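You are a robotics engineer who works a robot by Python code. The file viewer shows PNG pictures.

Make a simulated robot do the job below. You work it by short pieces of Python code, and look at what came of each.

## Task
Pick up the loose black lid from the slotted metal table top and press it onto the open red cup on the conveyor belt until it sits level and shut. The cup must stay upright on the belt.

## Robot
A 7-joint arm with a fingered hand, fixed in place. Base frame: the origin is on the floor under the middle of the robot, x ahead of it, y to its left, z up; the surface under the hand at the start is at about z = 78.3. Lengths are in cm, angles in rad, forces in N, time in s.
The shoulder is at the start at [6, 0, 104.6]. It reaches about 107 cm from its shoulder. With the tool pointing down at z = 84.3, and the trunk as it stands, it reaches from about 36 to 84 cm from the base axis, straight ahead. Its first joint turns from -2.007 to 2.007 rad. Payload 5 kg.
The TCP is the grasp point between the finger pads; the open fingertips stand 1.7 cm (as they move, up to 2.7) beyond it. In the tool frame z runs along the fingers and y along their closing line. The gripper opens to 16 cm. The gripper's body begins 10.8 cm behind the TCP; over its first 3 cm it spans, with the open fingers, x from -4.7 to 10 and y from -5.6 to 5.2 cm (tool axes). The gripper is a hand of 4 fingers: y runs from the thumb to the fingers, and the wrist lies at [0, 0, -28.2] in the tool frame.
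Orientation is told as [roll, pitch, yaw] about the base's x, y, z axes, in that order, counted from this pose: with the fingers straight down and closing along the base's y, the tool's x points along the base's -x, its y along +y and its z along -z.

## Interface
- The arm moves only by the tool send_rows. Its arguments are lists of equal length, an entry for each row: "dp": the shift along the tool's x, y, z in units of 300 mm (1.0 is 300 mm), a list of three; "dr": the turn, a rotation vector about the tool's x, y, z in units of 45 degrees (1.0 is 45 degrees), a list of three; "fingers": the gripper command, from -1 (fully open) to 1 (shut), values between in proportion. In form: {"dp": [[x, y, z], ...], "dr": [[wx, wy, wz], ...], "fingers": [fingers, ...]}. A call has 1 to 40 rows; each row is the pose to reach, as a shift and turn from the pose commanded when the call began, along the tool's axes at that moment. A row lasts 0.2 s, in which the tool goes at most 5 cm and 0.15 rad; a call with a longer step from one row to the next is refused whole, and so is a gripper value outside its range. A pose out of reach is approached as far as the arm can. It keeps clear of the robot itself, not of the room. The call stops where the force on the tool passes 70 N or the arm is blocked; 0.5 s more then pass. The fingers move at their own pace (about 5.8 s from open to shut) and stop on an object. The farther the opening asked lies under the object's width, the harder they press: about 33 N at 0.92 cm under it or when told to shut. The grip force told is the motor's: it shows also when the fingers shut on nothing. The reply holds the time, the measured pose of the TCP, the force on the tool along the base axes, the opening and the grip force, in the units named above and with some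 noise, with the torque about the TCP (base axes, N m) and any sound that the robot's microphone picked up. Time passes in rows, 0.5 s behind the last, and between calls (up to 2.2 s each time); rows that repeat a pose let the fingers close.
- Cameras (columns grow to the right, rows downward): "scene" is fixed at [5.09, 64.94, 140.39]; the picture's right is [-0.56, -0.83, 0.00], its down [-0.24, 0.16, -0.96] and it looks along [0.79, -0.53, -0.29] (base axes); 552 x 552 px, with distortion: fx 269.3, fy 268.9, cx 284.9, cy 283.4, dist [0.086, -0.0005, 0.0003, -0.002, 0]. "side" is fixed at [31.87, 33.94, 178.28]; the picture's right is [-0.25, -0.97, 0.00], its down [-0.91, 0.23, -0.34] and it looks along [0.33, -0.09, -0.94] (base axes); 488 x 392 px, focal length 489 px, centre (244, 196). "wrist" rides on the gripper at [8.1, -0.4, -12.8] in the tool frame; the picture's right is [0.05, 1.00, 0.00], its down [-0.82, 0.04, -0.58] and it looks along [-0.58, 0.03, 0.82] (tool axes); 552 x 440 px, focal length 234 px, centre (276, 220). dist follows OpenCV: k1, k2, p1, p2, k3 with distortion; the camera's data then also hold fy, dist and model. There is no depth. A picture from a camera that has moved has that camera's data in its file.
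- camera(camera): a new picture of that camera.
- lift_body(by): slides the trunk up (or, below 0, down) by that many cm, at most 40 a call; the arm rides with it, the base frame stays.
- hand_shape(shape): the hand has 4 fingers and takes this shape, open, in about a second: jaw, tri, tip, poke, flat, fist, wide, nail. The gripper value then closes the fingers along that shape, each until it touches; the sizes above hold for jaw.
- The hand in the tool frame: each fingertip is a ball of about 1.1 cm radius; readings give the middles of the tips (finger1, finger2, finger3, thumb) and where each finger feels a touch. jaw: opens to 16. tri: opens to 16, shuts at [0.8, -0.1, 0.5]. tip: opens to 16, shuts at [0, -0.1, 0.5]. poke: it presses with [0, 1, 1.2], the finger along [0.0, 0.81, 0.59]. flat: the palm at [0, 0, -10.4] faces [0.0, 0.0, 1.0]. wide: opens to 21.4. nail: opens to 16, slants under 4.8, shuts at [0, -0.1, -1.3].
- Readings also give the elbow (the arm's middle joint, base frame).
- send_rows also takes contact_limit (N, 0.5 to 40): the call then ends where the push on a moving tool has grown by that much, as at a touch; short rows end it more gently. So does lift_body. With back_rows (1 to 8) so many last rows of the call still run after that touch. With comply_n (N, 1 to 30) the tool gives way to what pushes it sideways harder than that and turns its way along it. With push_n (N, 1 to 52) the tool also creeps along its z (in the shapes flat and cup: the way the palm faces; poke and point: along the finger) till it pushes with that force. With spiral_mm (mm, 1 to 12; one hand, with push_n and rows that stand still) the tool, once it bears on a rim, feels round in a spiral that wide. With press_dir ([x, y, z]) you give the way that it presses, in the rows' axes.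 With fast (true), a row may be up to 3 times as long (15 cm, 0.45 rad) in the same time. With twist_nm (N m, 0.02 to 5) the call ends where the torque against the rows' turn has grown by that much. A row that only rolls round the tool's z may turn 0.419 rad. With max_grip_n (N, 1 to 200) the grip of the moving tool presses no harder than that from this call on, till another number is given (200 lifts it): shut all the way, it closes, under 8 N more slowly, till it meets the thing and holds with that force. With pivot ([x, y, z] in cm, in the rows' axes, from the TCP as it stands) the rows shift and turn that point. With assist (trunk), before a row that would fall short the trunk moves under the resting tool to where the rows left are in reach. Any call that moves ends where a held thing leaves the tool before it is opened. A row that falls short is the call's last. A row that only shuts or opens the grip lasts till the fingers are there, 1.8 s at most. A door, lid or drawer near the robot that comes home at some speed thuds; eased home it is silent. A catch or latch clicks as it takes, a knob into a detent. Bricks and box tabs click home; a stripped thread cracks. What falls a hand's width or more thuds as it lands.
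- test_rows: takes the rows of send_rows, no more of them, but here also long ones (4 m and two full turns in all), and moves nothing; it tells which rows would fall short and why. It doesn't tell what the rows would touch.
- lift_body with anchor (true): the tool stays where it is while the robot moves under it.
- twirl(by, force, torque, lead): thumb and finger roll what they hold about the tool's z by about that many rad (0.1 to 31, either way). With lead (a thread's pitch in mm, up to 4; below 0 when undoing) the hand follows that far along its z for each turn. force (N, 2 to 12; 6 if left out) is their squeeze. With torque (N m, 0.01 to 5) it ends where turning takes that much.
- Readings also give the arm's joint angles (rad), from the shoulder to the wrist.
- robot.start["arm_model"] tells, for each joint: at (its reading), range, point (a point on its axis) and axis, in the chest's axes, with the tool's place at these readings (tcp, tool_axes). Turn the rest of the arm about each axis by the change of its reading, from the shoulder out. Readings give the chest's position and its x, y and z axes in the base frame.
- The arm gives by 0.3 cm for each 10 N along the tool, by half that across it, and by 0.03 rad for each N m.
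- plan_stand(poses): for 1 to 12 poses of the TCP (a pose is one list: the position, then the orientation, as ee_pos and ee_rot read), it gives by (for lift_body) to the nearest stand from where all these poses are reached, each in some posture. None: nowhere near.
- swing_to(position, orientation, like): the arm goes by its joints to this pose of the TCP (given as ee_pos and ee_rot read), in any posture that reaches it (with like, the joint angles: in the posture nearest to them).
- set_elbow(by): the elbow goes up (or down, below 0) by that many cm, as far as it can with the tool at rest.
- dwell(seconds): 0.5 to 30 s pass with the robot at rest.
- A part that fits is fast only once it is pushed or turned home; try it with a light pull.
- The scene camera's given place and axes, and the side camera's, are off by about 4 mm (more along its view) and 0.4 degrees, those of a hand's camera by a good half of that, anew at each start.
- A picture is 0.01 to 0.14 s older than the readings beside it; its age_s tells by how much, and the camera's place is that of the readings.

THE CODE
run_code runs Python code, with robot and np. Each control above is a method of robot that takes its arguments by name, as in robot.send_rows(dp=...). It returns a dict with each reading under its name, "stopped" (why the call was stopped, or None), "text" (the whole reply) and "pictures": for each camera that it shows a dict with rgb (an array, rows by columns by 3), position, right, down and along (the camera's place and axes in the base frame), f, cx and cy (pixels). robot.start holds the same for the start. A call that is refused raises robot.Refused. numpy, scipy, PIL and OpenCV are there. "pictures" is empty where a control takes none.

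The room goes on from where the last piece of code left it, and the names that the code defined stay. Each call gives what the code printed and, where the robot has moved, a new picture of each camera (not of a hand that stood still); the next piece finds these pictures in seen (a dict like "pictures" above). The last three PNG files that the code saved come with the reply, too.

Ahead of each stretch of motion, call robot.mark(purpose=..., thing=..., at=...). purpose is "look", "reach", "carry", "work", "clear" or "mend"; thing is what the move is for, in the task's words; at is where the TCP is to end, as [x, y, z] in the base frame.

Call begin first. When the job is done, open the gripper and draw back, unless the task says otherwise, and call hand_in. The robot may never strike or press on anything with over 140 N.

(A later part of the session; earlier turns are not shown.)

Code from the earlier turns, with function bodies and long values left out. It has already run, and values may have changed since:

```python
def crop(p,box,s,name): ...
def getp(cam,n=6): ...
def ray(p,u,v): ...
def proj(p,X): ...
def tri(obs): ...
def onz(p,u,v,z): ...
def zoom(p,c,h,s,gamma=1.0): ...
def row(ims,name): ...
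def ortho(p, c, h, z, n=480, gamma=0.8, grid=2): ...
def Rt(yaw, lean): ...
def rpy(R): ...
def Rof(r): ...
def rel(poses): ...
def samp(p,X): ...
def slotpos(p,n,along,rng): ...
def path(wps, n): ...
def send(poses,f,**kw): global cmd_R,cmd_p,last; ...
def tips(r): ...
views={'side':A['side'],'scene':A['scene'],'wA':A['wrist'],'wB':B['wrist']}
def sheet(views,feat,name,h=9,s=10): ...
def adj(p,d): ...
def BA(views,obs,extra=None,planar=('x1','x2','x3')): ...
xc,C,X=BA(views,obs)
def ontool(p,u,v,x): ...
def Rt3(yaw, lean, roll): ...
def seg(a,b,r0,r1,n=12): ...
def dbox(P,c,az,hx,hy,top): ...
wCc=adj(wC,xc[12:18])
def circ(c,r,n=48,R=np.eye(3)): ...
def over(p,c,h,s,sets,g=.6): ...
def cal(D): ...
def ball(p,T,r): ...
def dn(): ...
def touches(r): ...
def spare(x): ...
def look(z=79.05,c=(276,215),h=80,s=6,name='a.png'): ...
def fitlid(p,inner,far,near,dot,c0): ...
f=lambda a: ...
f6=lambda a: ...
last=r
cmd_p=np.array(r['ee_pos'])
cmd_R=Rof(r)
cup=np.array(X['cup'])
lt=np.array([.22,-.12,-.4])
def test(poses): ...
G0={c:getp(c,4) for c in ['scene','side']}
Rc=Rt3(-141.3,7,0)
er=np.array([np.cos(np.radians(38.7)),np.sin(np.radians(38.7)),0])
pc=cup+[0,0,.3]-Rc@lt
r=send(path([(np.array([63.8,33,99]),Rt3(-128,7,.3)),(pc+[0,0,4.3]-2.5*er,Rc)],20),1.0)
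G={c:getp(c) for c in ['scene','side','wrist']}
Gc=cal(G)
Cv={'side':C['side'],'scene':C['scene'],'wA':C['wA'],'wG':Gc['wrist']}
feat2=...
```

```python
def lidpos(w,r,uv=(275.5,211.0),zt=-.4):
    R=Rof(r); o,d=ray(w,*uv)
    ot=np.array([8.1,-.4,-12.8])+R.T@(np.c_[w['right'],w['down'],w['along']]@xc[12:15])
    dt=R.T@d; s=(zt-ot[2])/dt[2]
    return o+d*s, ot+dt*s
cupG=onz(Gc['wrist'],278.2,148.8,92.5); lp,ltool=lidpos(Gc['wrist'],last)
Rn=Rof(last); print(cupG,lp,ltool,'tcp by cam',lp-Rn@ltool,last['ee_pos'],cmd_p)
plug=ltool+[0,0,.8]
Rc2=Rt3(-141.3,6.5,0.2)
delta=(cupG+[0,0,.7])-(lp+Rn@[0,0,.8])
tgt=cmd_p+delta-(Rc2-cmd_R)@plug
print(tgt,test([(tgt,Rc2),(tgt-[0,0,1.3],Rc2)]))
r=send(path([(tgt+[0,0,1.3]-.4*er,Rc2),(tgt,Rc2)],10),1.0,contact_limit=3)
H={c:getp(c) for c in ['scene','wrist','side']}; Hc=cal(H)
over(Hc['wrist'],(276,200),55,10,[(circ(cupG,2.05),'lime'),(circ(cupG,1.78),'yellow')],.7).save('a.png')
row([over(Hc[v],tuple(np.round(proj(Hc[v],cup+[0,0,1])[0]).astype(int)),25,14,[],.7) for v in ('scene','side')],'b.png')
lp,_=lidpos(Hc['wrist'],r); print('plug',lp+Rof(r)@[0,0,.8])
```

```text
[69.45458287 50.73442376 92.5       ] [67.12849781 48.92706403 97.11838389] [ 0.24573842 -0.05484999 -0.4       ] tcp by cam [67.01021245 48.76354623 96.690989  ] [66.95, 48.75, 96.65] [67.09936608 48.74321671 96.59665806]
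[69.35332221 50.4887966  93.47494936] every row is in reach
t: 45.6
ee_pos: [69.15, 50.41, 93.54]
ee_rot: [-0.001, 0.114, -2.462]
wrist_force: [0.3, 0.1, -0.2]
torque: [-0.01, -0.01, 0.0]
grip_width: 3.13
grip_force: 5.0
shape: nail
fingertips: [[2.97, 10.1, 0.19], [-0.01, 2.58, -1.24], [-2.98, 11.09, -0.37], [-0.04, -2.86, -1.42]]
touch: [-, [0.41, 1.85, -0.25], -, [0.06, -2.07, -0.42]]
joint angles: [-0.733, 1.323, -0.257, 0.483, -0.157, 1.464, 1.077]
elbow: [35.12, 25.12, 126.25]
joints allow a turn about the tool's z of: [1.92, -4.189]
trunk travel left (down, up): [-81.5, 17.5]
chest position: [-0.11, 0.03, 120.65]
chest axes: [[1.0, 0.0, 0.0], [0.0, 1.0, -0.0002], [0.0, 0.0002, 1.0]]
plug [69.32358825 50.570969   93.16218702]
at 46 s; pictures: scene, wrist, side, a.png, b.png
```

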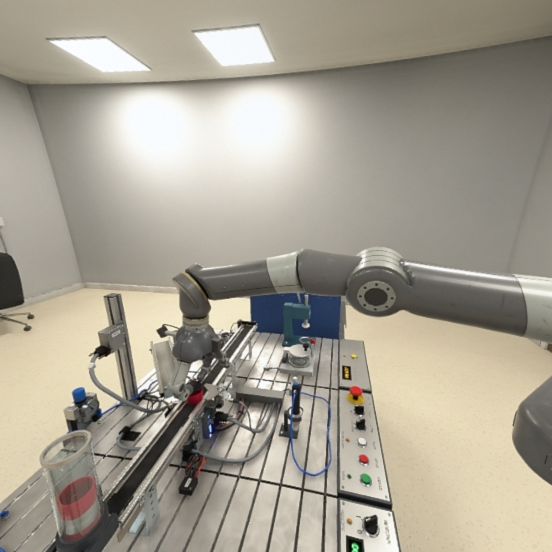

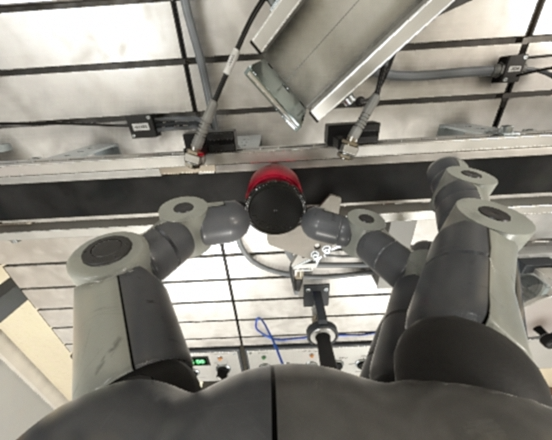

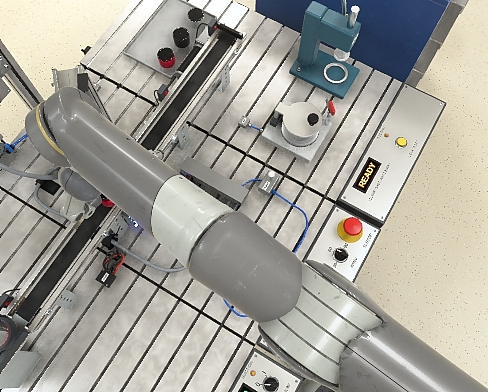

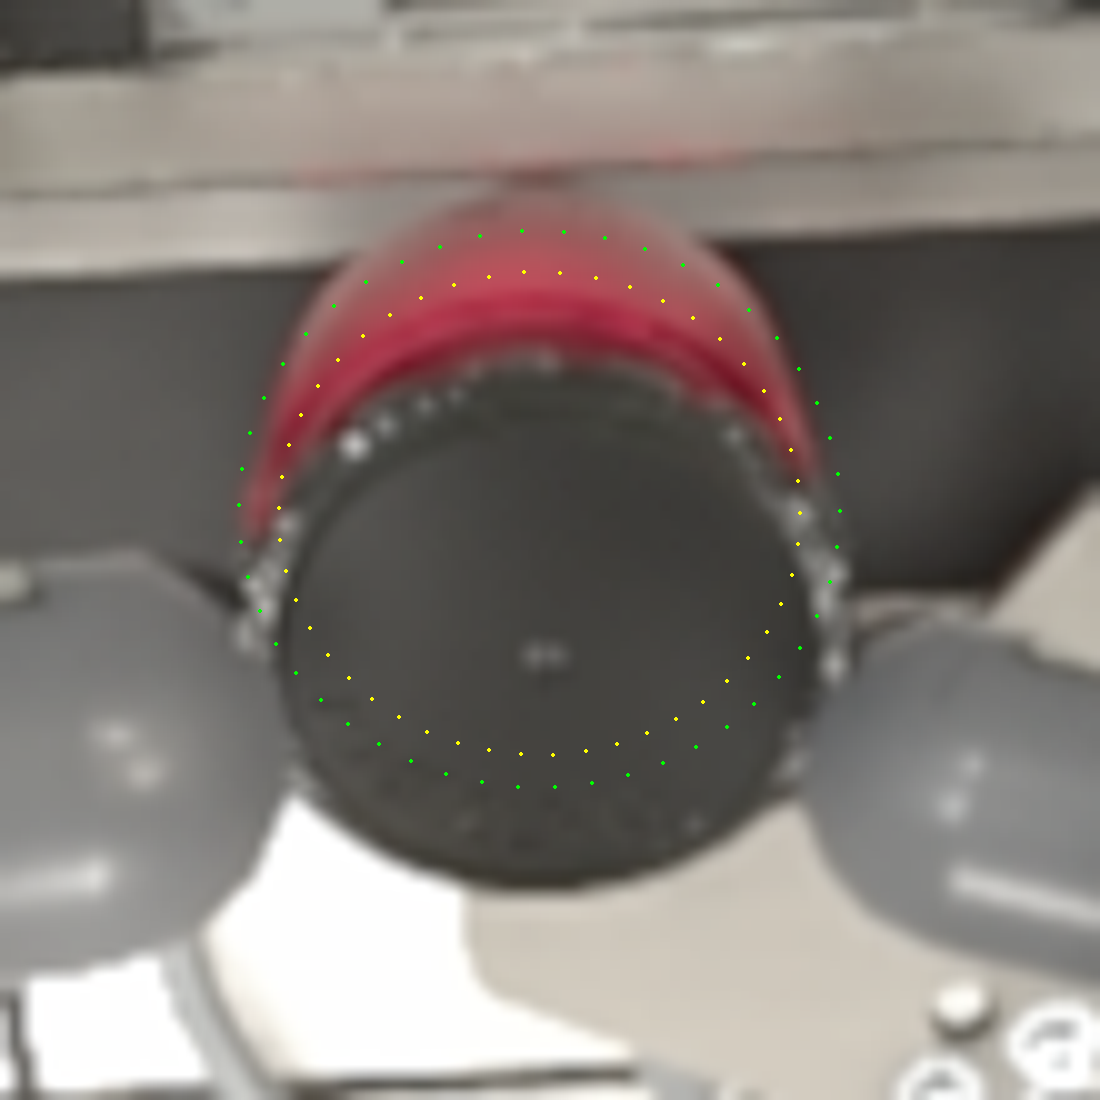

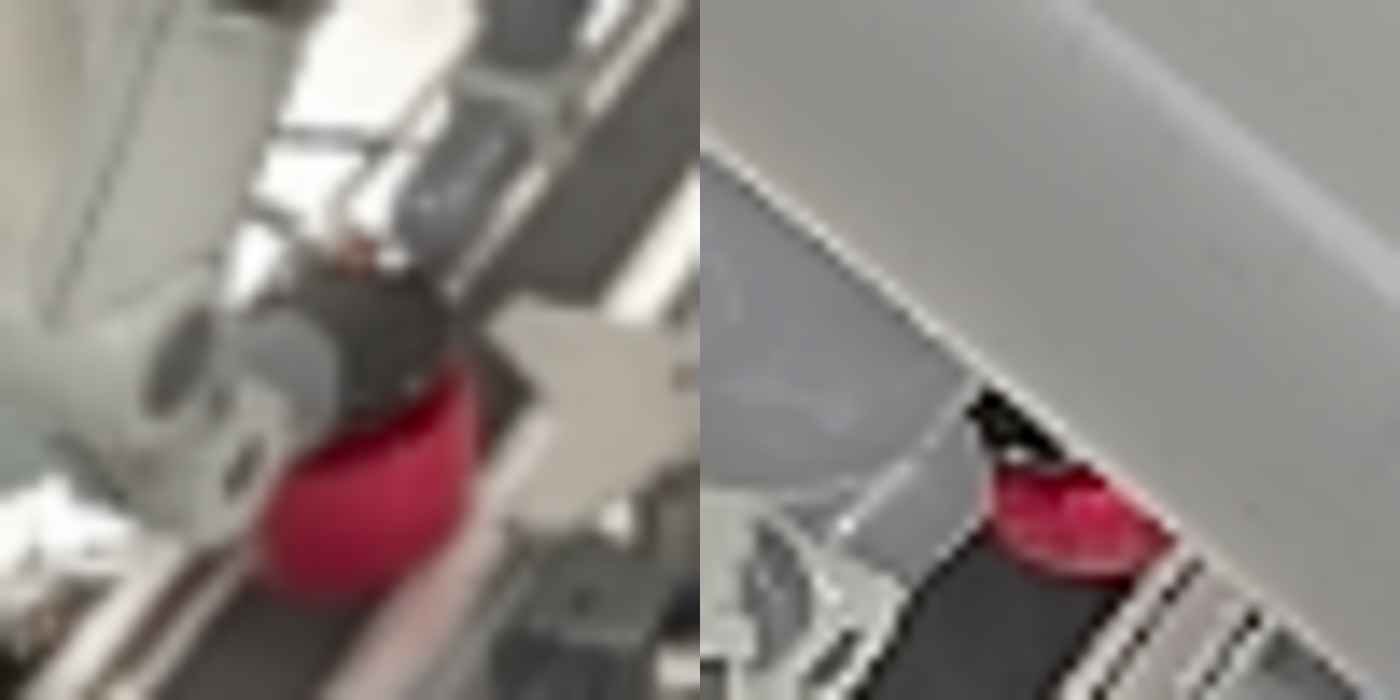

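```python
w=Hc['wrist']; a=np.asarray(w['rgb'])
for v in range(160,190): print(v,a[v,272:277].mean(0).round(),(onz(w,274.5,v+.5,92.5)@er).round(2),end=' | ')
print(); a=np.asarray(G['wrist']['rgb'])
for v in list(range(116,129))+list(range(169,179)): print(v,a[v,276:280].mean(0).round(),(onz(Gc['wrist'],278,v+.5,92.5)@er).round(2),end=' | ')
print(); print('plug',(lp+Rof(last)@[0,0,.8])@er,'cupG',cupG@er,'cup',cup@er)
row([ortho(p,(70.5,51.5),7,91.3,600,.8,1) for p in (Gc['wrist'],Hc['wrist'])],'a.png')
Rn=Rof(last)
row([over(Hc[v],tuple(np.round(proj(Hc[v],cup+[0,0,1])[0]).astype(int)),16,20,[(circ(cup,1.98,30),'lime'),(circ(lp+Rn@[0,0,.1],1.94,30,Rn),'yellow'),(circ(lp+Rn@[0,0,.8],1.7,30,Rn),'cyan')],.7) for v in ('scene','side')],'b.png')
```

```text
160 [140. 110. 103.] 88.46 | 161 [116.  84.  78.] 88.39 | 162 [86. 58. 53.] 88.33 | 163 [86. 61. 56.] 88.27 | 164 [103.  74.  69.] 88.2 | 165 [111.  74.  70.] 88.14 | 166 [116.  69.  67.] 88.07 | 167 [121.  64.  63.] 88.01 | 168 [127.  60.  60.] 87.94 | 169 [137.  57.  60.] 87.88 | 170 [148.  55.  60.] 87.81 | 171 [156.  52.  59.] 87.75 | 172 [162.  49.  59.] 87.68 | 173 [164.  44.  57.] 87.61 | 174 [154.  30.  46.] 87.55 | 175 [146.  25.  41.] 87.48 | 176 [140.  29.  44.] 87.41 | 177 [117.  23.  35.] 87.35 | 178 [94. 20. 28.] 87.28 | 179 [86. 33. 36.] 87.21 | 180 [80. 48. 48.] 87.14 | 181 [66. 52. 50.] 87.07 | 182 [45. 41. 37.] 87.0 | 183 [35. 34. 30.] 86.93 | 184 [36. 35. 31.] 86.86 | 185 [34. 34. 30.] 86.79 | 186 [32. 32. 28.] 86.72 | 187 [35. 34. 31.] 86.65 | 188 [36. 35. 32.] 86.58 | 189 [36. 35. 33.] 86.51 | 
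116 [95. 82. 75.] 88.14 | 117 [97. 81. 74.] 88.08 | 118 [123.  99.  92.] 88.01 | 119 [137.  99.  95.] 87.95 | 120 [137.  76.  75.] 87.88 | 121 [151.  55.  62.] 87.82 | 122 [173.  43.  57.] 87.75 | 123 [185.  41.  60.] 87.68 | 124 [173.  42.  59.] 87.62 | 125 [122.  20.  32.] 87.55 | 126 [84.  6. 15.] 87.48 | 127 [79. 10. 18.] 87.42 | 128 [80. 12. 20.] 87.35 | 169 [103.   1.  19.] 84.35 | 170 [107.   1.  20.] 84.27 | 171 [113.   0.  18.] 84.19 | 172 [137.   3.  26.] 84.11 | 173 [177.  26.  49.] 84.03 | 174 [201.  59.  74.] 83.95 | 175 [215. 114. 118.] 83.87 | 176 [207. 157. 151.] 83.79 | 177 [185. 167. 158.] 83.71 | 178 [177. 171. 160.] 83.62 | 
plug 85.72136320913879 cupG 85.9257942778169 cup 85.5123363096913
at 46 s; pictures: a.png, b.png
```

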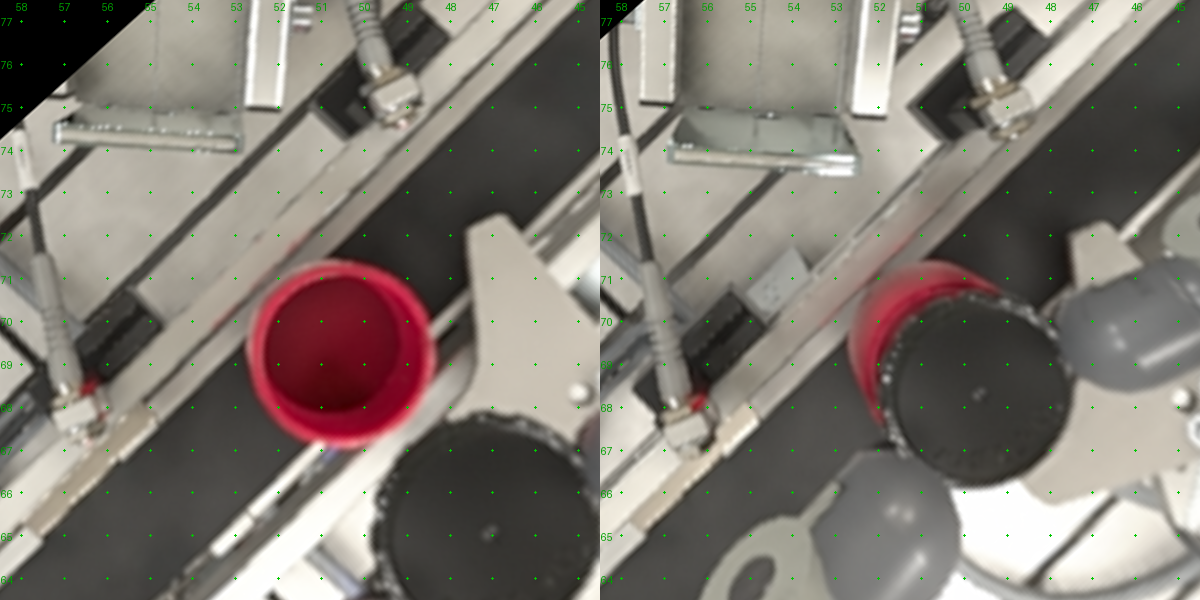

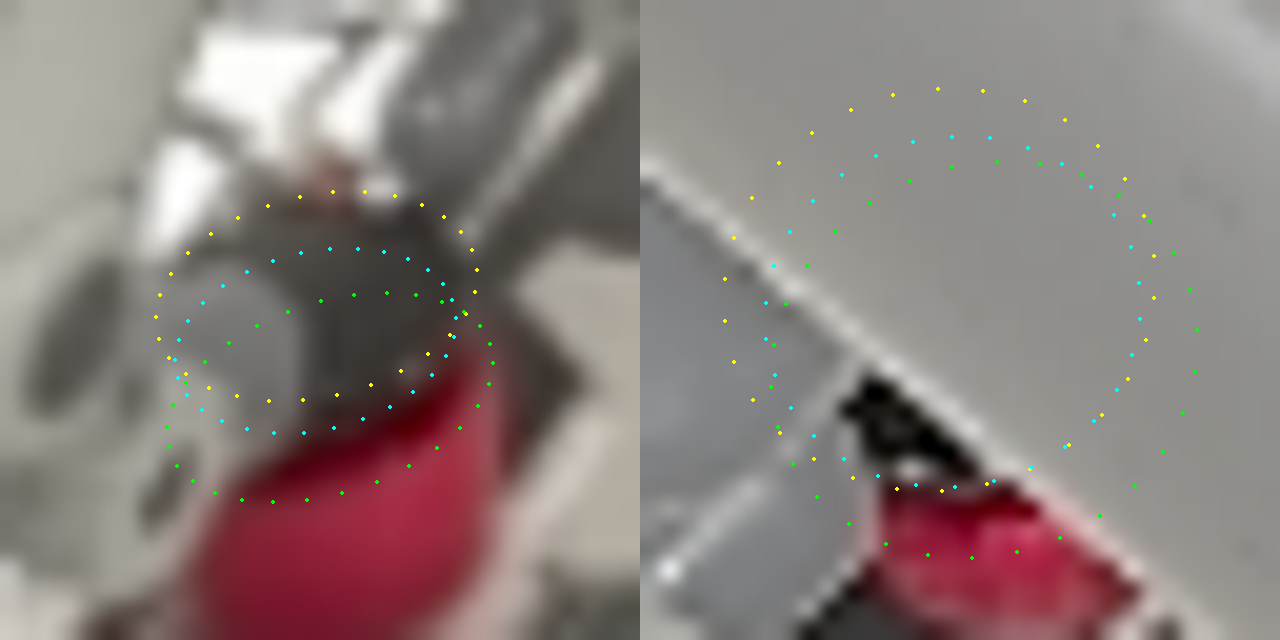

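```python
e2=np.array([er[1],-er[0],0]); cup2=85.57*er+3.81*e2+[0,0,92.45]
st=[(0,-.2),(0,-.42),(-.03,-.58),(-.1,-.68),(-.15,-.78),(-.16,-.88),(-.16,-.98),(-.15,-1.08),(-.13,-1.18),(-.11,-1.28),(-.1,-1.38),(-.1,-1.48)]
r=send([(cmd_p+s*er-.06*e2+[0,0,z],cmd_R) for s,z in st],1.0,contact_limit=3)
def lookcup():
    Hc=cal({c:getp(c) for c in ['scene','wrist','side']})
    over(Hc['wrist'],(276,205),55,9,[(circ(cup2,1.99),'lime')],.6).save('a.png')
    row([over(Hc[v],tuple(np.round(proj(Hc[v],cup)[0]).astype(int)),18,18,[(circ(cup,1.98,16),'lime')],.7) for v in ('scene','side')],'b.png')
    return Hc
Hc=lookcup(); lp,_=lidpos(Hc['wrist'],r); print('lid top',lp,'cup',cup2,touches(r))
```

```text
t: 48.5
ee_pos: [69.1, 50.48, 92.46]
ee_rot: [-0.001, 0.114, -2.462]
wrist_force: [0.7, -0.9, -0.1]
torque: [0.03, -0.01, 0.0]
grip_width: 3.18
grip_force: 5.2
shape: nail
fingertips: [[2.97, 10.1, 0.19], [0.03, 2.57, -1.39], [-2.98, 11.09, -0.37], [-0.04, -2.86, -1.42]]
touch: [-, [0.48, 1.89, -0.33], -, [0.11, -2.11, -0.18]]
joint angles: [-0.737, 1.328, -0.251, 0.503, -0.148, 1.433, 1.087]
elbow: [35.28, 24.99, 126.08]
joints allow a turn about the tool's z of: [1.92, -4.189]
trunk travel left (down, up): [-81.6, 17.4]
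chest position: [-0.11, 0.03, 120.65]
chest axes: [[1.0, 0.0, -0.0001], [0.0, 1.0, -0.0002], [0.0001, 0.0002, 1.0]]
heard: snap
stopped in row 12: the force on the tool changed by as much as was asked; the commanded pose now lies on the row's line, as far along as the tool got
lid top [69.09534487 50.6652524  92.88394638] cup [69.16360448 50.52857425 92.45      ] [None, ([70.63, 49.29, 92.84], [0.01, 0.89, -1.0], 1.34), None, ([67.84, 52.18, 92.65], [0.7, -0.4, -1.22], 1.46)]
at 49 s; pictures: scene, wrist, side, a.png, b.png
```

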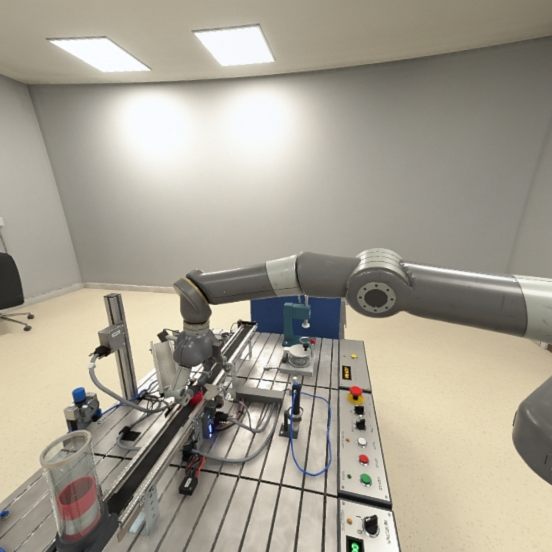

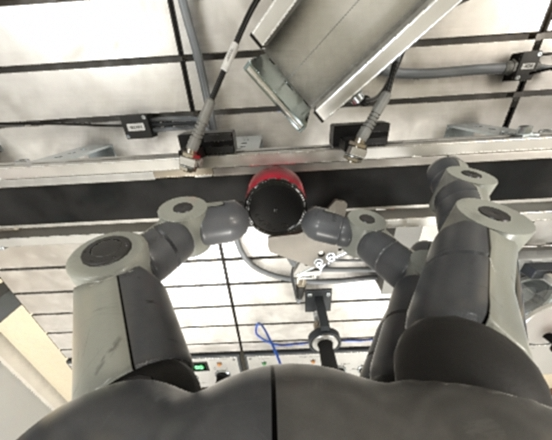

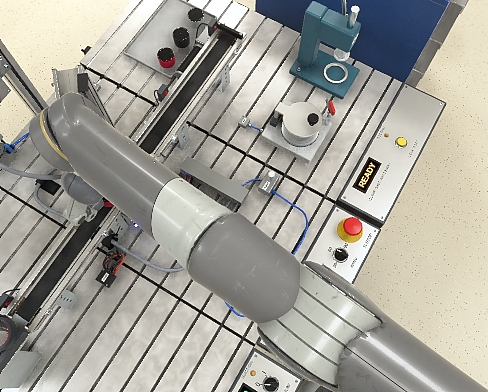

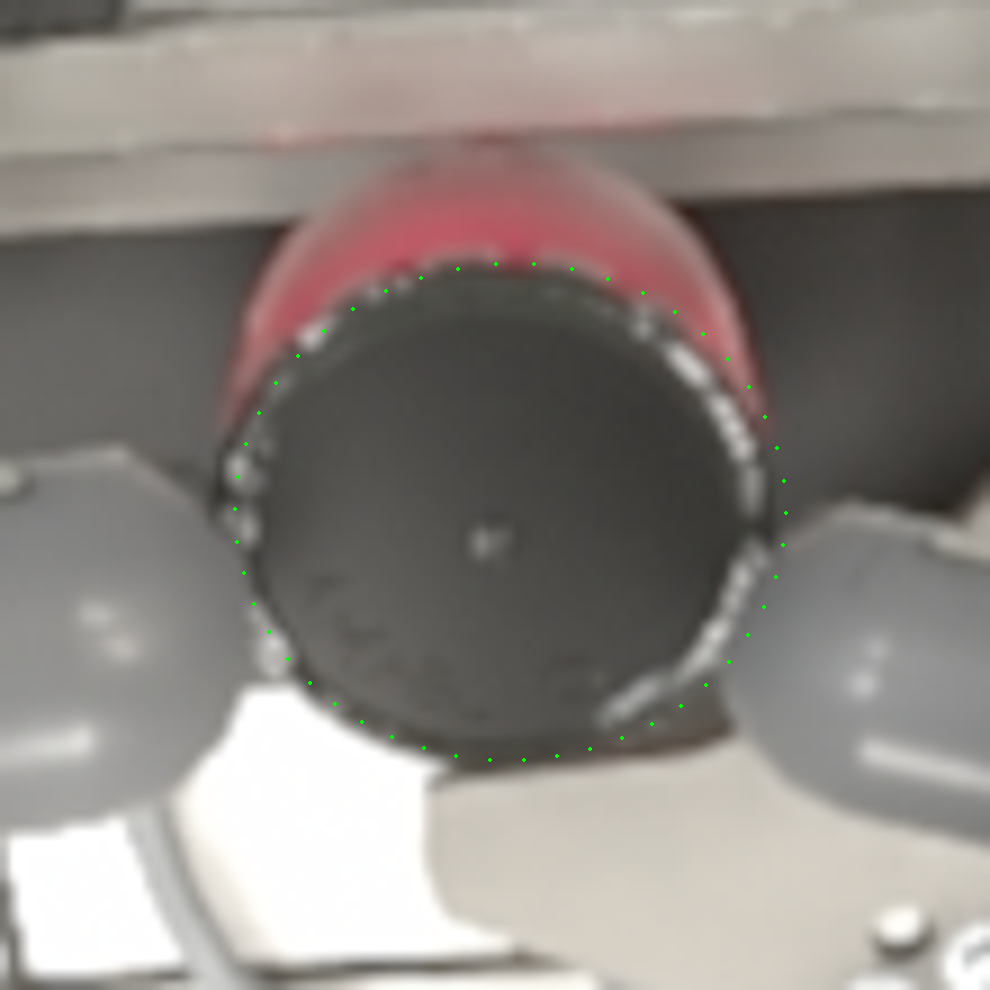

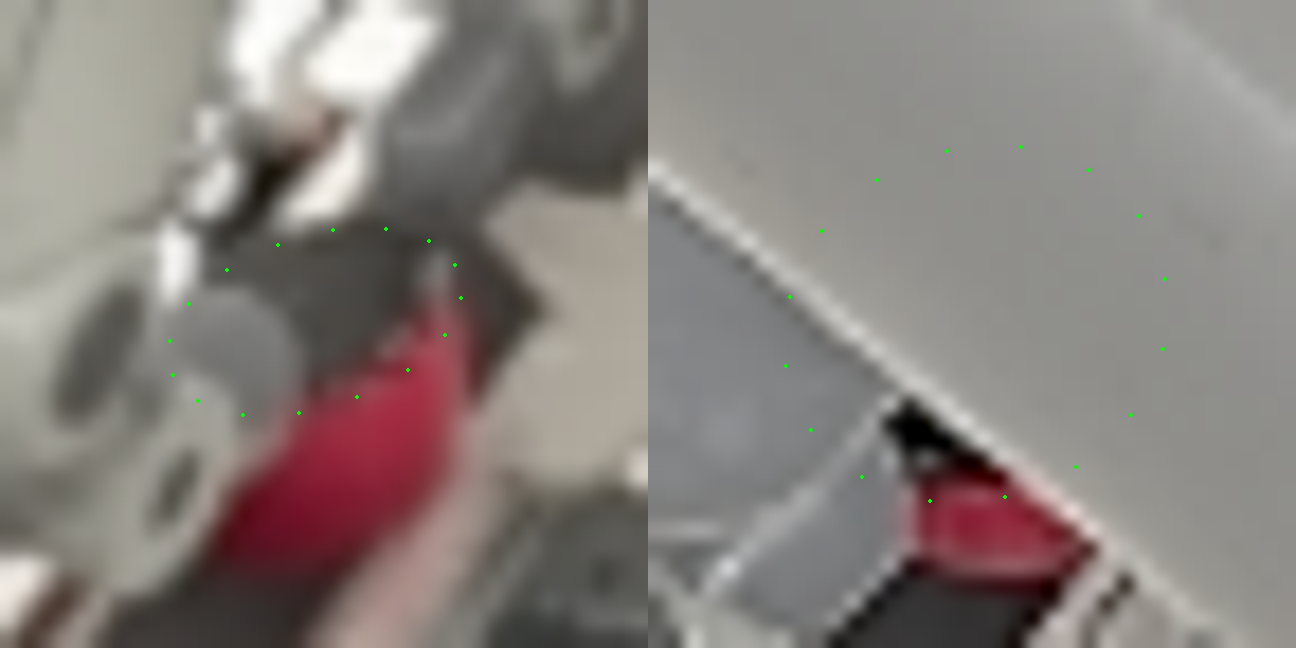

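```python
I=Hc
row([zoom(p,(195,394),18,13,.8) for p in (G0['scene'],H['scene'],I['scene'])],'a.png')
row([zoom(p,(109,198),14,16,.8) for p in (G0['side'],H['side'],I['side'])],'b.png')
for nm,p in (('before',H['scene']),('now',I['scene'])):
    a=np.asarray(p['rgb']); print(nm,(a[390:410,195:198,0]-a[390:410,195:198,1]).mean(1).round())
row([ortho(p,(70,51),4,89.8,500,.8,1) for p in (cal(H)['wrist'],I['wrist'])],'c.png')
```

```text
before [  8.  19.  36.  58.  82. 101. 110. 111. 106.  99.  90.  81.  67.  48.
  30.  21.  21.  23.  24.  21.]
now [  2.   4.  10.  26.  54.  83. 101. 106. 102.  94.  86.  77.  64.  46.
  29.  20.  20.  22.  22.  20.]
at 49 s; pictures: a.png, b.png, c.png
```

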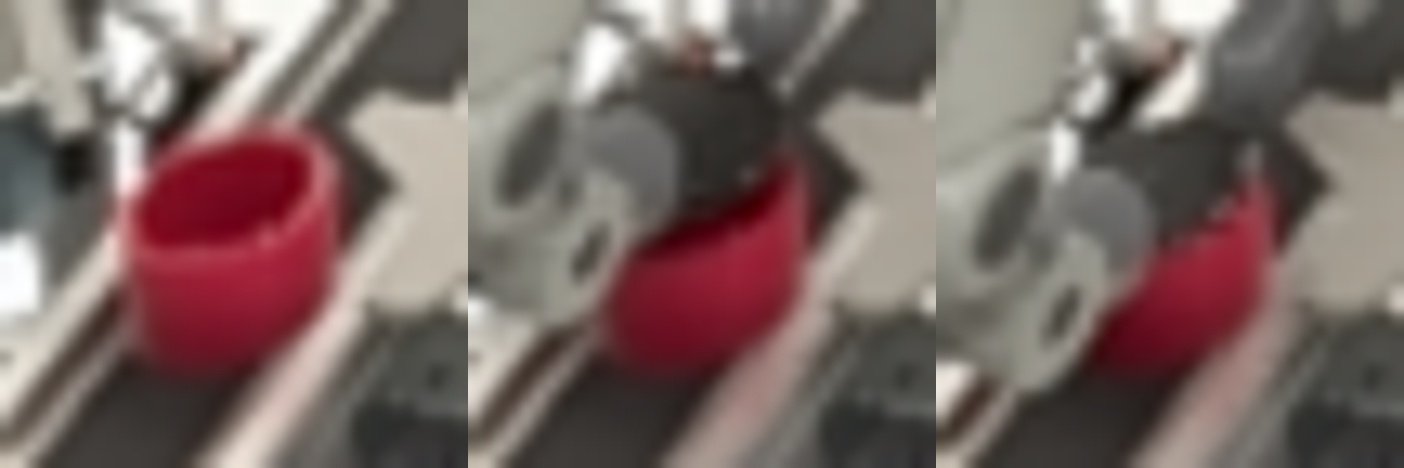

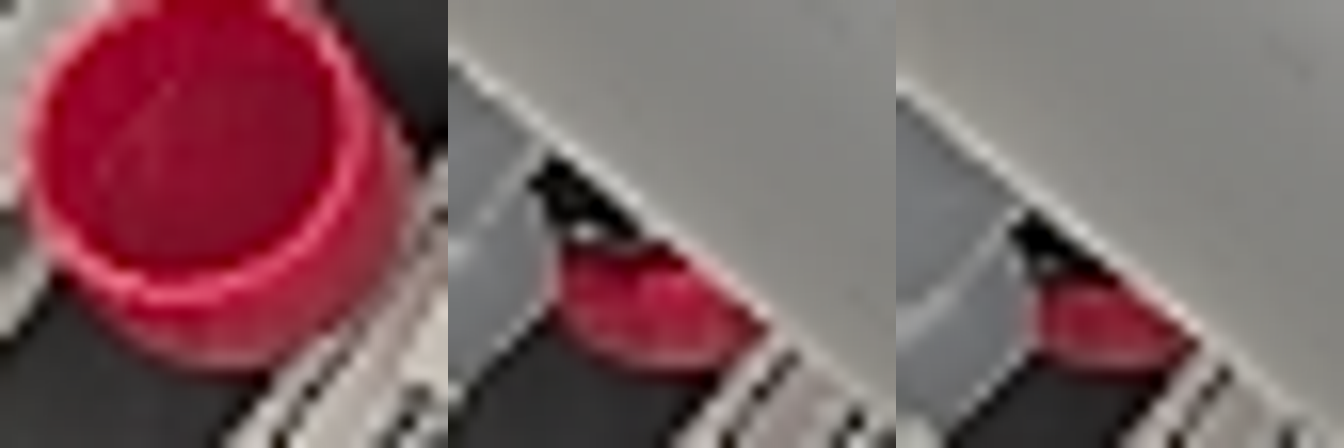

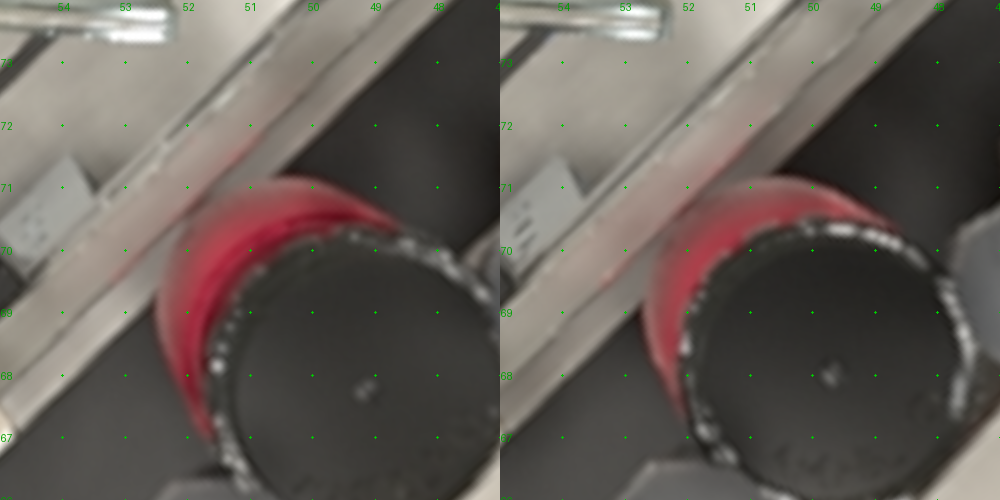

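```python
robot.mark(purpose='work',thing='black lid on the red cup',at=(cmd_p-[0,0,.3]).tolist())
r=send([(cmd_p,cmd_R)]*7,1.0,push_n=12,press_dir=dn())
J=lookcup(); print(touches(r))
```

```text
t: 50.4
ee_pos: [69.06, 50.52, 92.16]
ee_rot: [-0.005, 0.121, -2.46]
wrist_force: [-2.1, 0.1, 11.6]
mean force: [-1.62, -0.71, 9.81]
torque: [0.09, 0.0, 0.01]
grip_width: 3.4
grip_force: 4.9
shape: nail
fingertips: [[2.97, 10.1, 0.19], [0.05, 2.64, -1.41], [-2.98, 11.09, -0.37], [-0.12, -2.91, -1.45]]
touch: [-, [0.15, 1.89, -0.51], -, [0.44, -1.98, -0.3]]
joint angles: [-0.735, 1.326, -0.248, 0.517, -0.141, 1.412, 1.093]
elbow: [35.46, 25.23, 126.16]
joints allow a turn about the tool's z of: [1.92, -4.189]
trunk travel left (down, up): [-81.6, 17.4]
chest position: [-0.01, -0.05, 120.71]
chest axes: [[1.0, -0.0001, 0.0009], [0.0001, 1.0, 0.0004], [-0.0009, -0.0004, 1.0]]
[None, ([70.32, 49.11, 92.67], [-0.31, 0.72, -0.88], 1.18), None, ([68.12, 52.31, 92.52], [1.12, -0.28, -1.08], 1.58)]
at 50 s; pictures: scene, wrist, side, a.png, b.png
```

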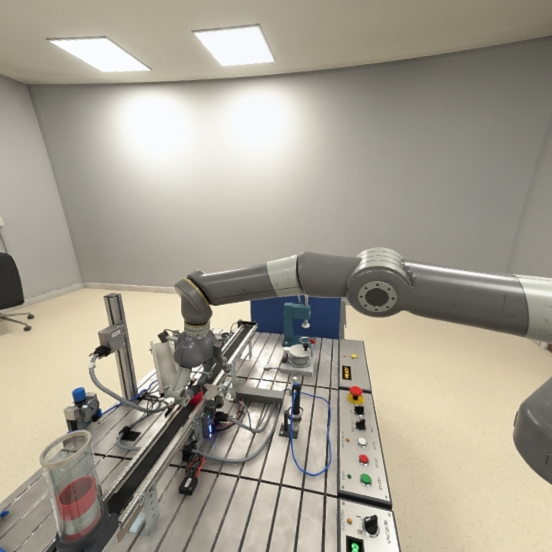

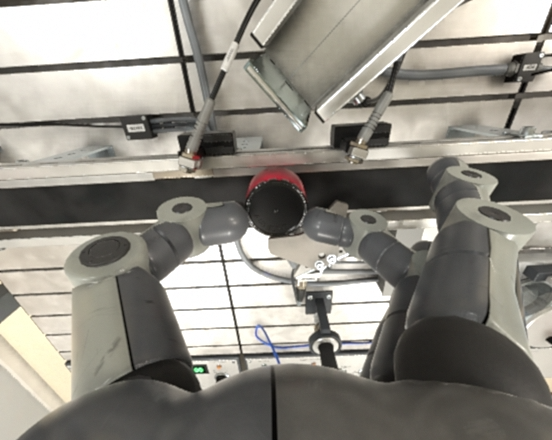

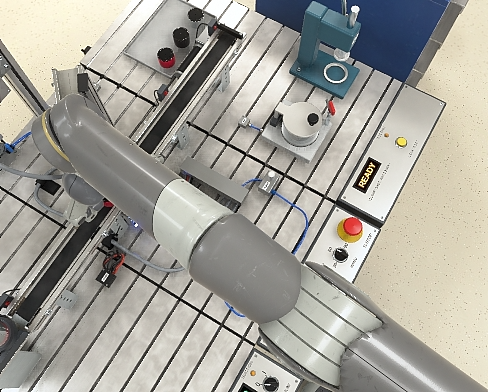

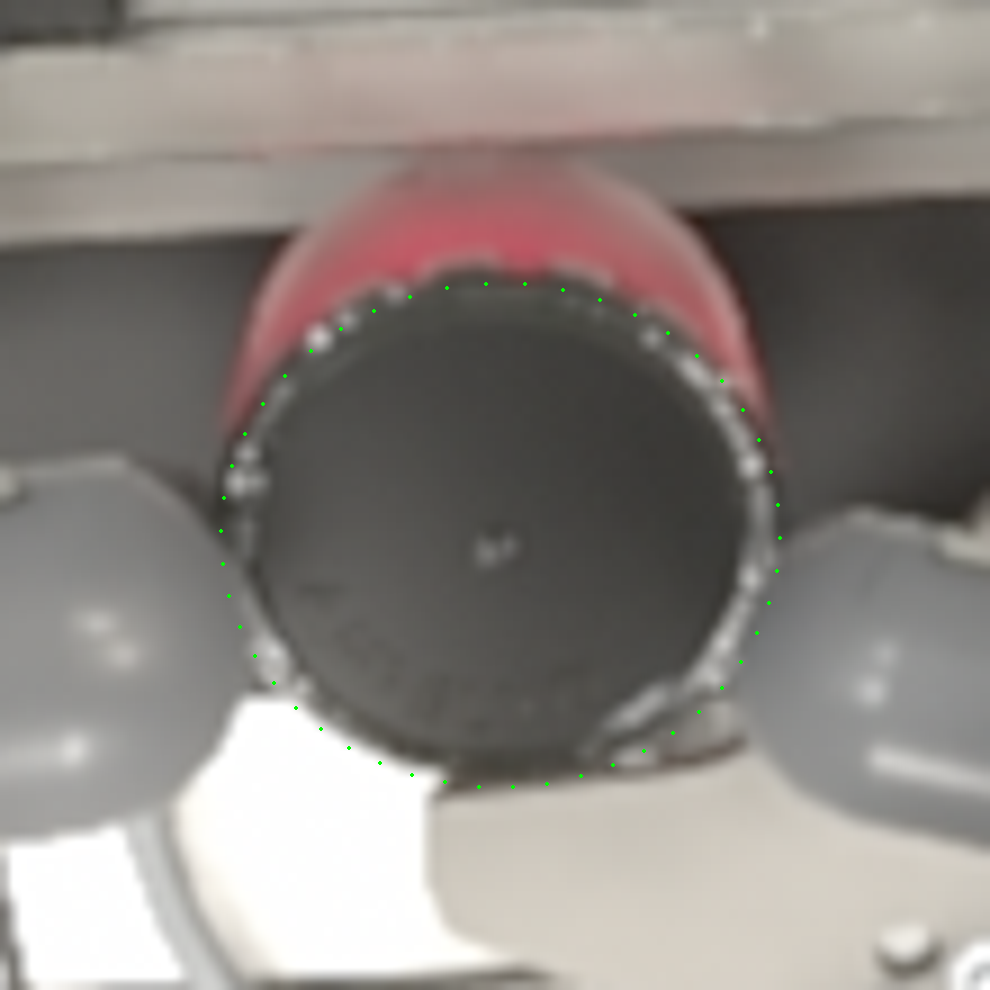

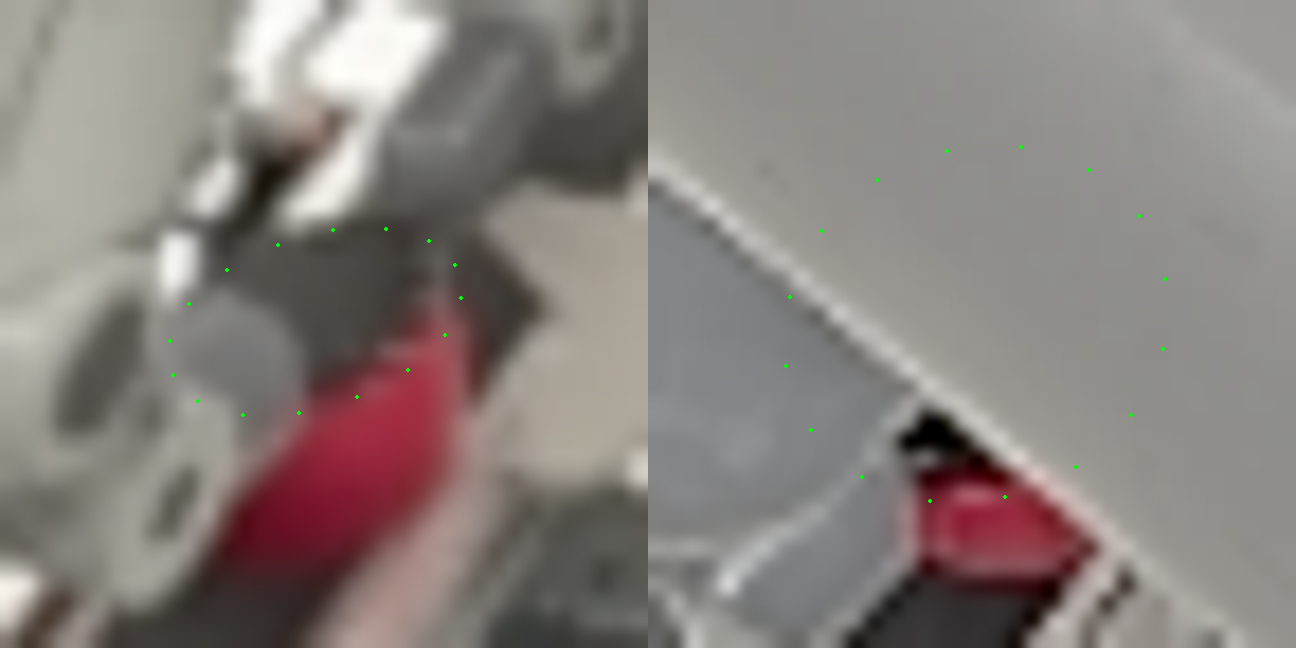

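```python
row([ortho(J['wrist'],(69.2,50.6),2.8,92.7,560,.5,0),ortho(wCc,(59.37,14.77),2.8,79.1,560,.5,0)],'a.png')
f=lambda a:np.array(a,float)/9+[221,150]
c,n=fitlid(J['wrist'],f([(262,540),(285,440),(350,365),(430,328),(500,320),(600,338),(680,395),(730,470),(742,550),(705,660),(500,748),(400,735),(300,665)]),f([(300,712),(360,745),(430,768)]),f([(222,480),(270,375),(400,283),(510,268),(620,288),(700,345),(778,490)]),f((495,551)),[69.2,50.6,92.7])
print(c,n,np.degrees(np.arccos(n[2])))
```

```text
rms 0.023
[69.22781491 50.59779313 92.61240068] [-0.01145201 -0.03044974  0.99947069] 1.864278853544635
at 50 s; pictures: a.png
```

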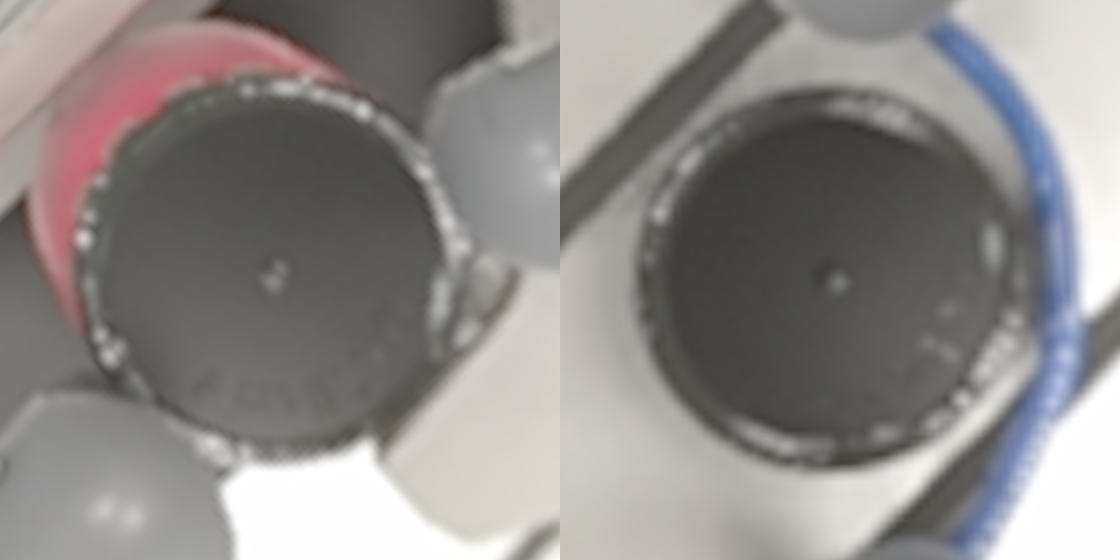

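```python
endp=np.array([60,36,108.])
robot.mark(purpose='clear',thing='black lid on the red cup',at=endp.tolist())
zs=[.15,.25,.3,.32,.5,1.0,1.8,2.8,3.7,4.3,4.5]
back=[0,0,0,0,0,0,.1,.4,.8,1.1,1.2]
r=send([(cmd_p+[0,0,z]-b*er,cmd_R) for z,b in zip(zs,back)],[1.0]+[.41]*10)
K=cal({c:getp(c) for c in ['scene','wrist','side']})
zoom(K['wrist'],tuple(np.round(proj(K['wrist'],cup2)[0]).astype(int)),45,10,.6).save('a.png')
row([zoom(p,(195,394),18,16,.8) for p in (G0['scene'],K['scene'])],'b.png')
```

```text
t: 52.8
ee_pos: [68.19, 49.77, 95.95]
ee_rot: [0.0, 0.111, -2.459]
wrist_force: [-0.2, 0.3, 0.4]
torque: [-0.01, 0.0, 0.01]
grip_width: 4.81
grip_force: 0.1
shape: nail
fingertips: [[2.96, 12.4, -1.46], [0.01, 3.38, -1.19], [-3.0, 12.4, -1.43], [0.0, -3.68, -1.44]]
joint angles: [-0.754, 1.216, -0.253, 0.637, -0.15, 1.417, 1.08]
elbow: [34.01, 24.91, 130.45]
joints allow a turn about the tool's z of: [2.094, -4.189]
trunk travel left (down, up): [-81.6, 17.4]
chest position: [-0.07, 0.05, 120.8]
chest axes: [[1.0, 0.0, 0.0001], [0.0, 1.0, -0.0001], [-0.0001, 0.0001, 1.0]]
at 53 s; pictures: scene, wrist, side, a.png, b.png
```

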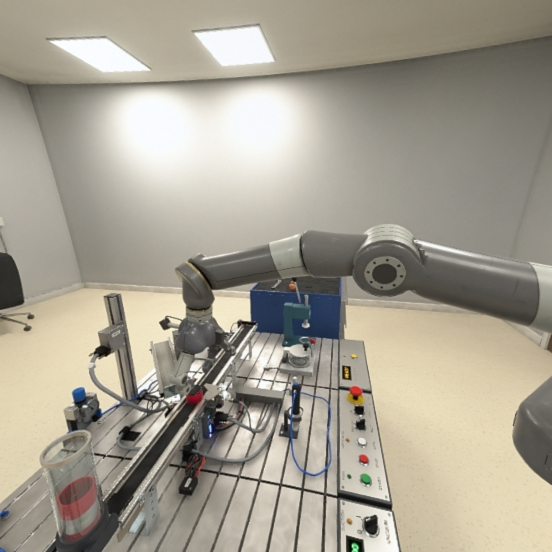

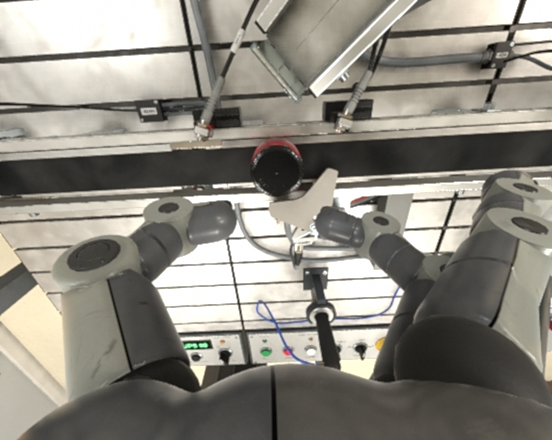

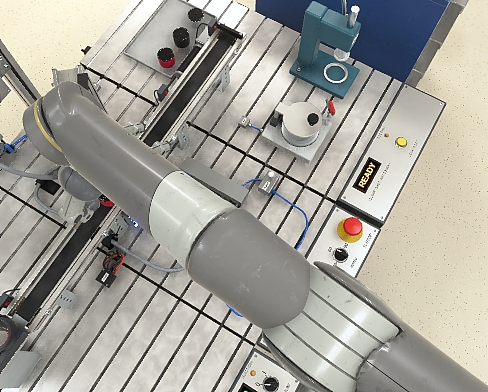

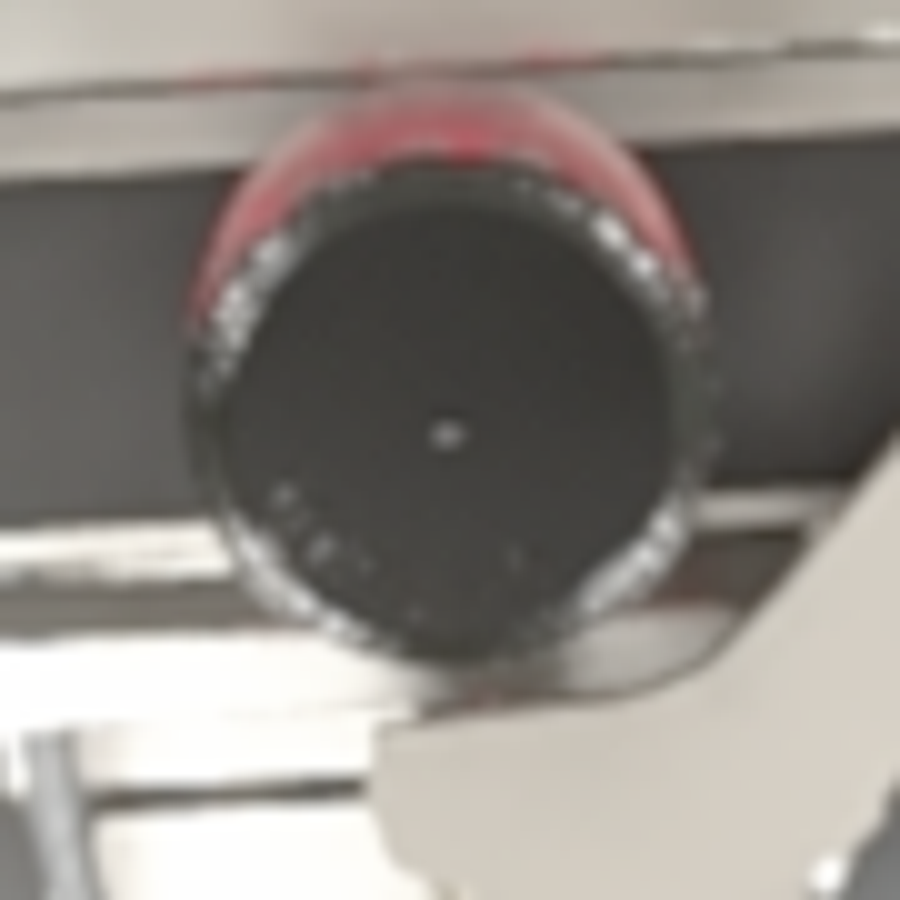

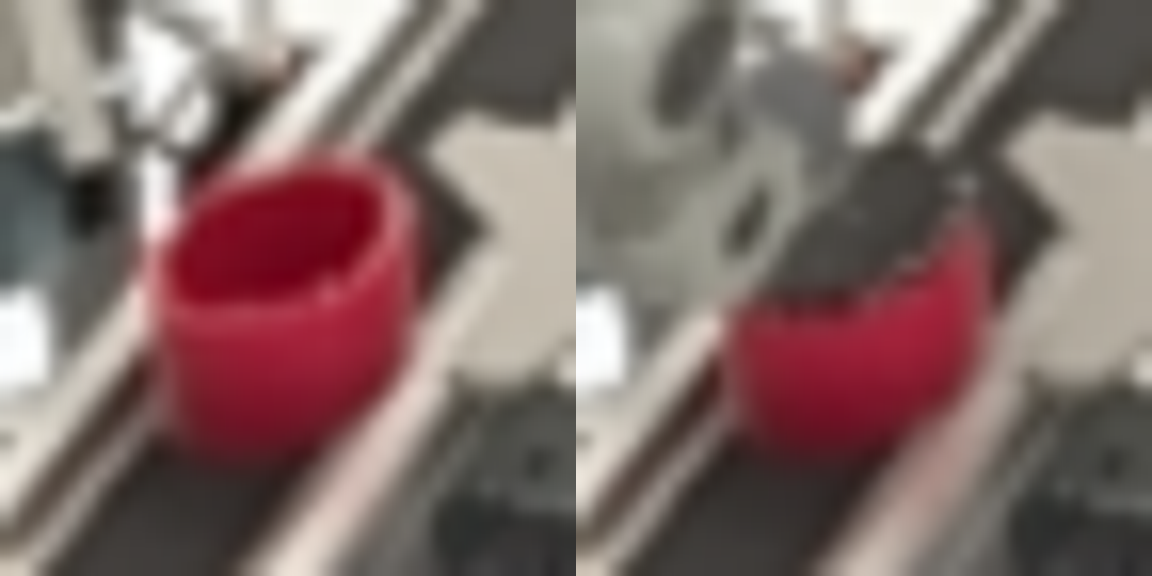

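```python
edge={}
for nm,p in (('snap',I['scene']),('pressed',J['scene']),('free',K['scene'])):
    a=np.asarray(p['rgb']); g=(a[390:399,195:198,0]-a[390:399,195:198,1]).mean(1); edge[nm]=np.interp(.5,g[:7]/g.max(),np.arange(7)); print(nm,g.round(),edge[nm].round(2))
if abs(edge['free']-edge['pressed'])<.4:
    endp=np.array([62,30,108.])
    robot.mark(purpose='clear',thing='black lid on the red cup',at=endp.tolist())
    r=send(path([(cmd_p+[-2,-3,7],cmd_R),(endp,cmd_R)],21),-1)
    M=cal({c:getp(c) for c in ['scene','wrist','side']})
    row([zoom(p,(195,394),18,16,.8) for p in (G0['scene'],M['scene'])],'a.png')
    row([zoom(p,(108,194),18,14,.7) for p in (G0['side'],M['side'])]+[zoom(M['side'],(166,58),18,14,.7)],'b.png')
```

```text
snap [  2.   4.  10.  26.  54.  83. 101. 106. 102.] 3.97
pressed [  3.   4.  11.  27.  55.  84. 103. 108. 103.] 3.96
free [  2.   5.  13.  34.  68. 100. 118. 121. 115.] 3.77
t: 57.3
ee_pos: [61.87, 29.98, 107.5]
ee_rot: [0.002, 0.111, -2.461]
wrist_force: [0.8, -0.4, -0.2]
torque: [0.05, 0.01, -0.03]
grip_width: 15.92
grip_force: 0.1
shape: nail
fingertips: [[2.96, 12.4, -1.46], [-0.01, 9.11, 0.59], [-3.0, 12.4, -1.43], [0.05, -9.37, 0.39]]
joint angles: [-0.679, 0.583, -0.276, 1.508, -0.096, 1.136, 0.923]
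elbow: [25.82, 14.49, 150.91]
joints allow a turn about the tool's z of: [3.491, -4.363]
trunk travel left (down, up): [-81.6, 17.4]
chest position: [-0.07, 0.05, 120.8]
chest axes: [[1.0, 0.0, 0.0001], [0.0, 1.0, -0.0001], [-0.0001, 0.0001, 1.0]]
at 57 s; pictures: scene, wrist, side, a.png, b.png
```

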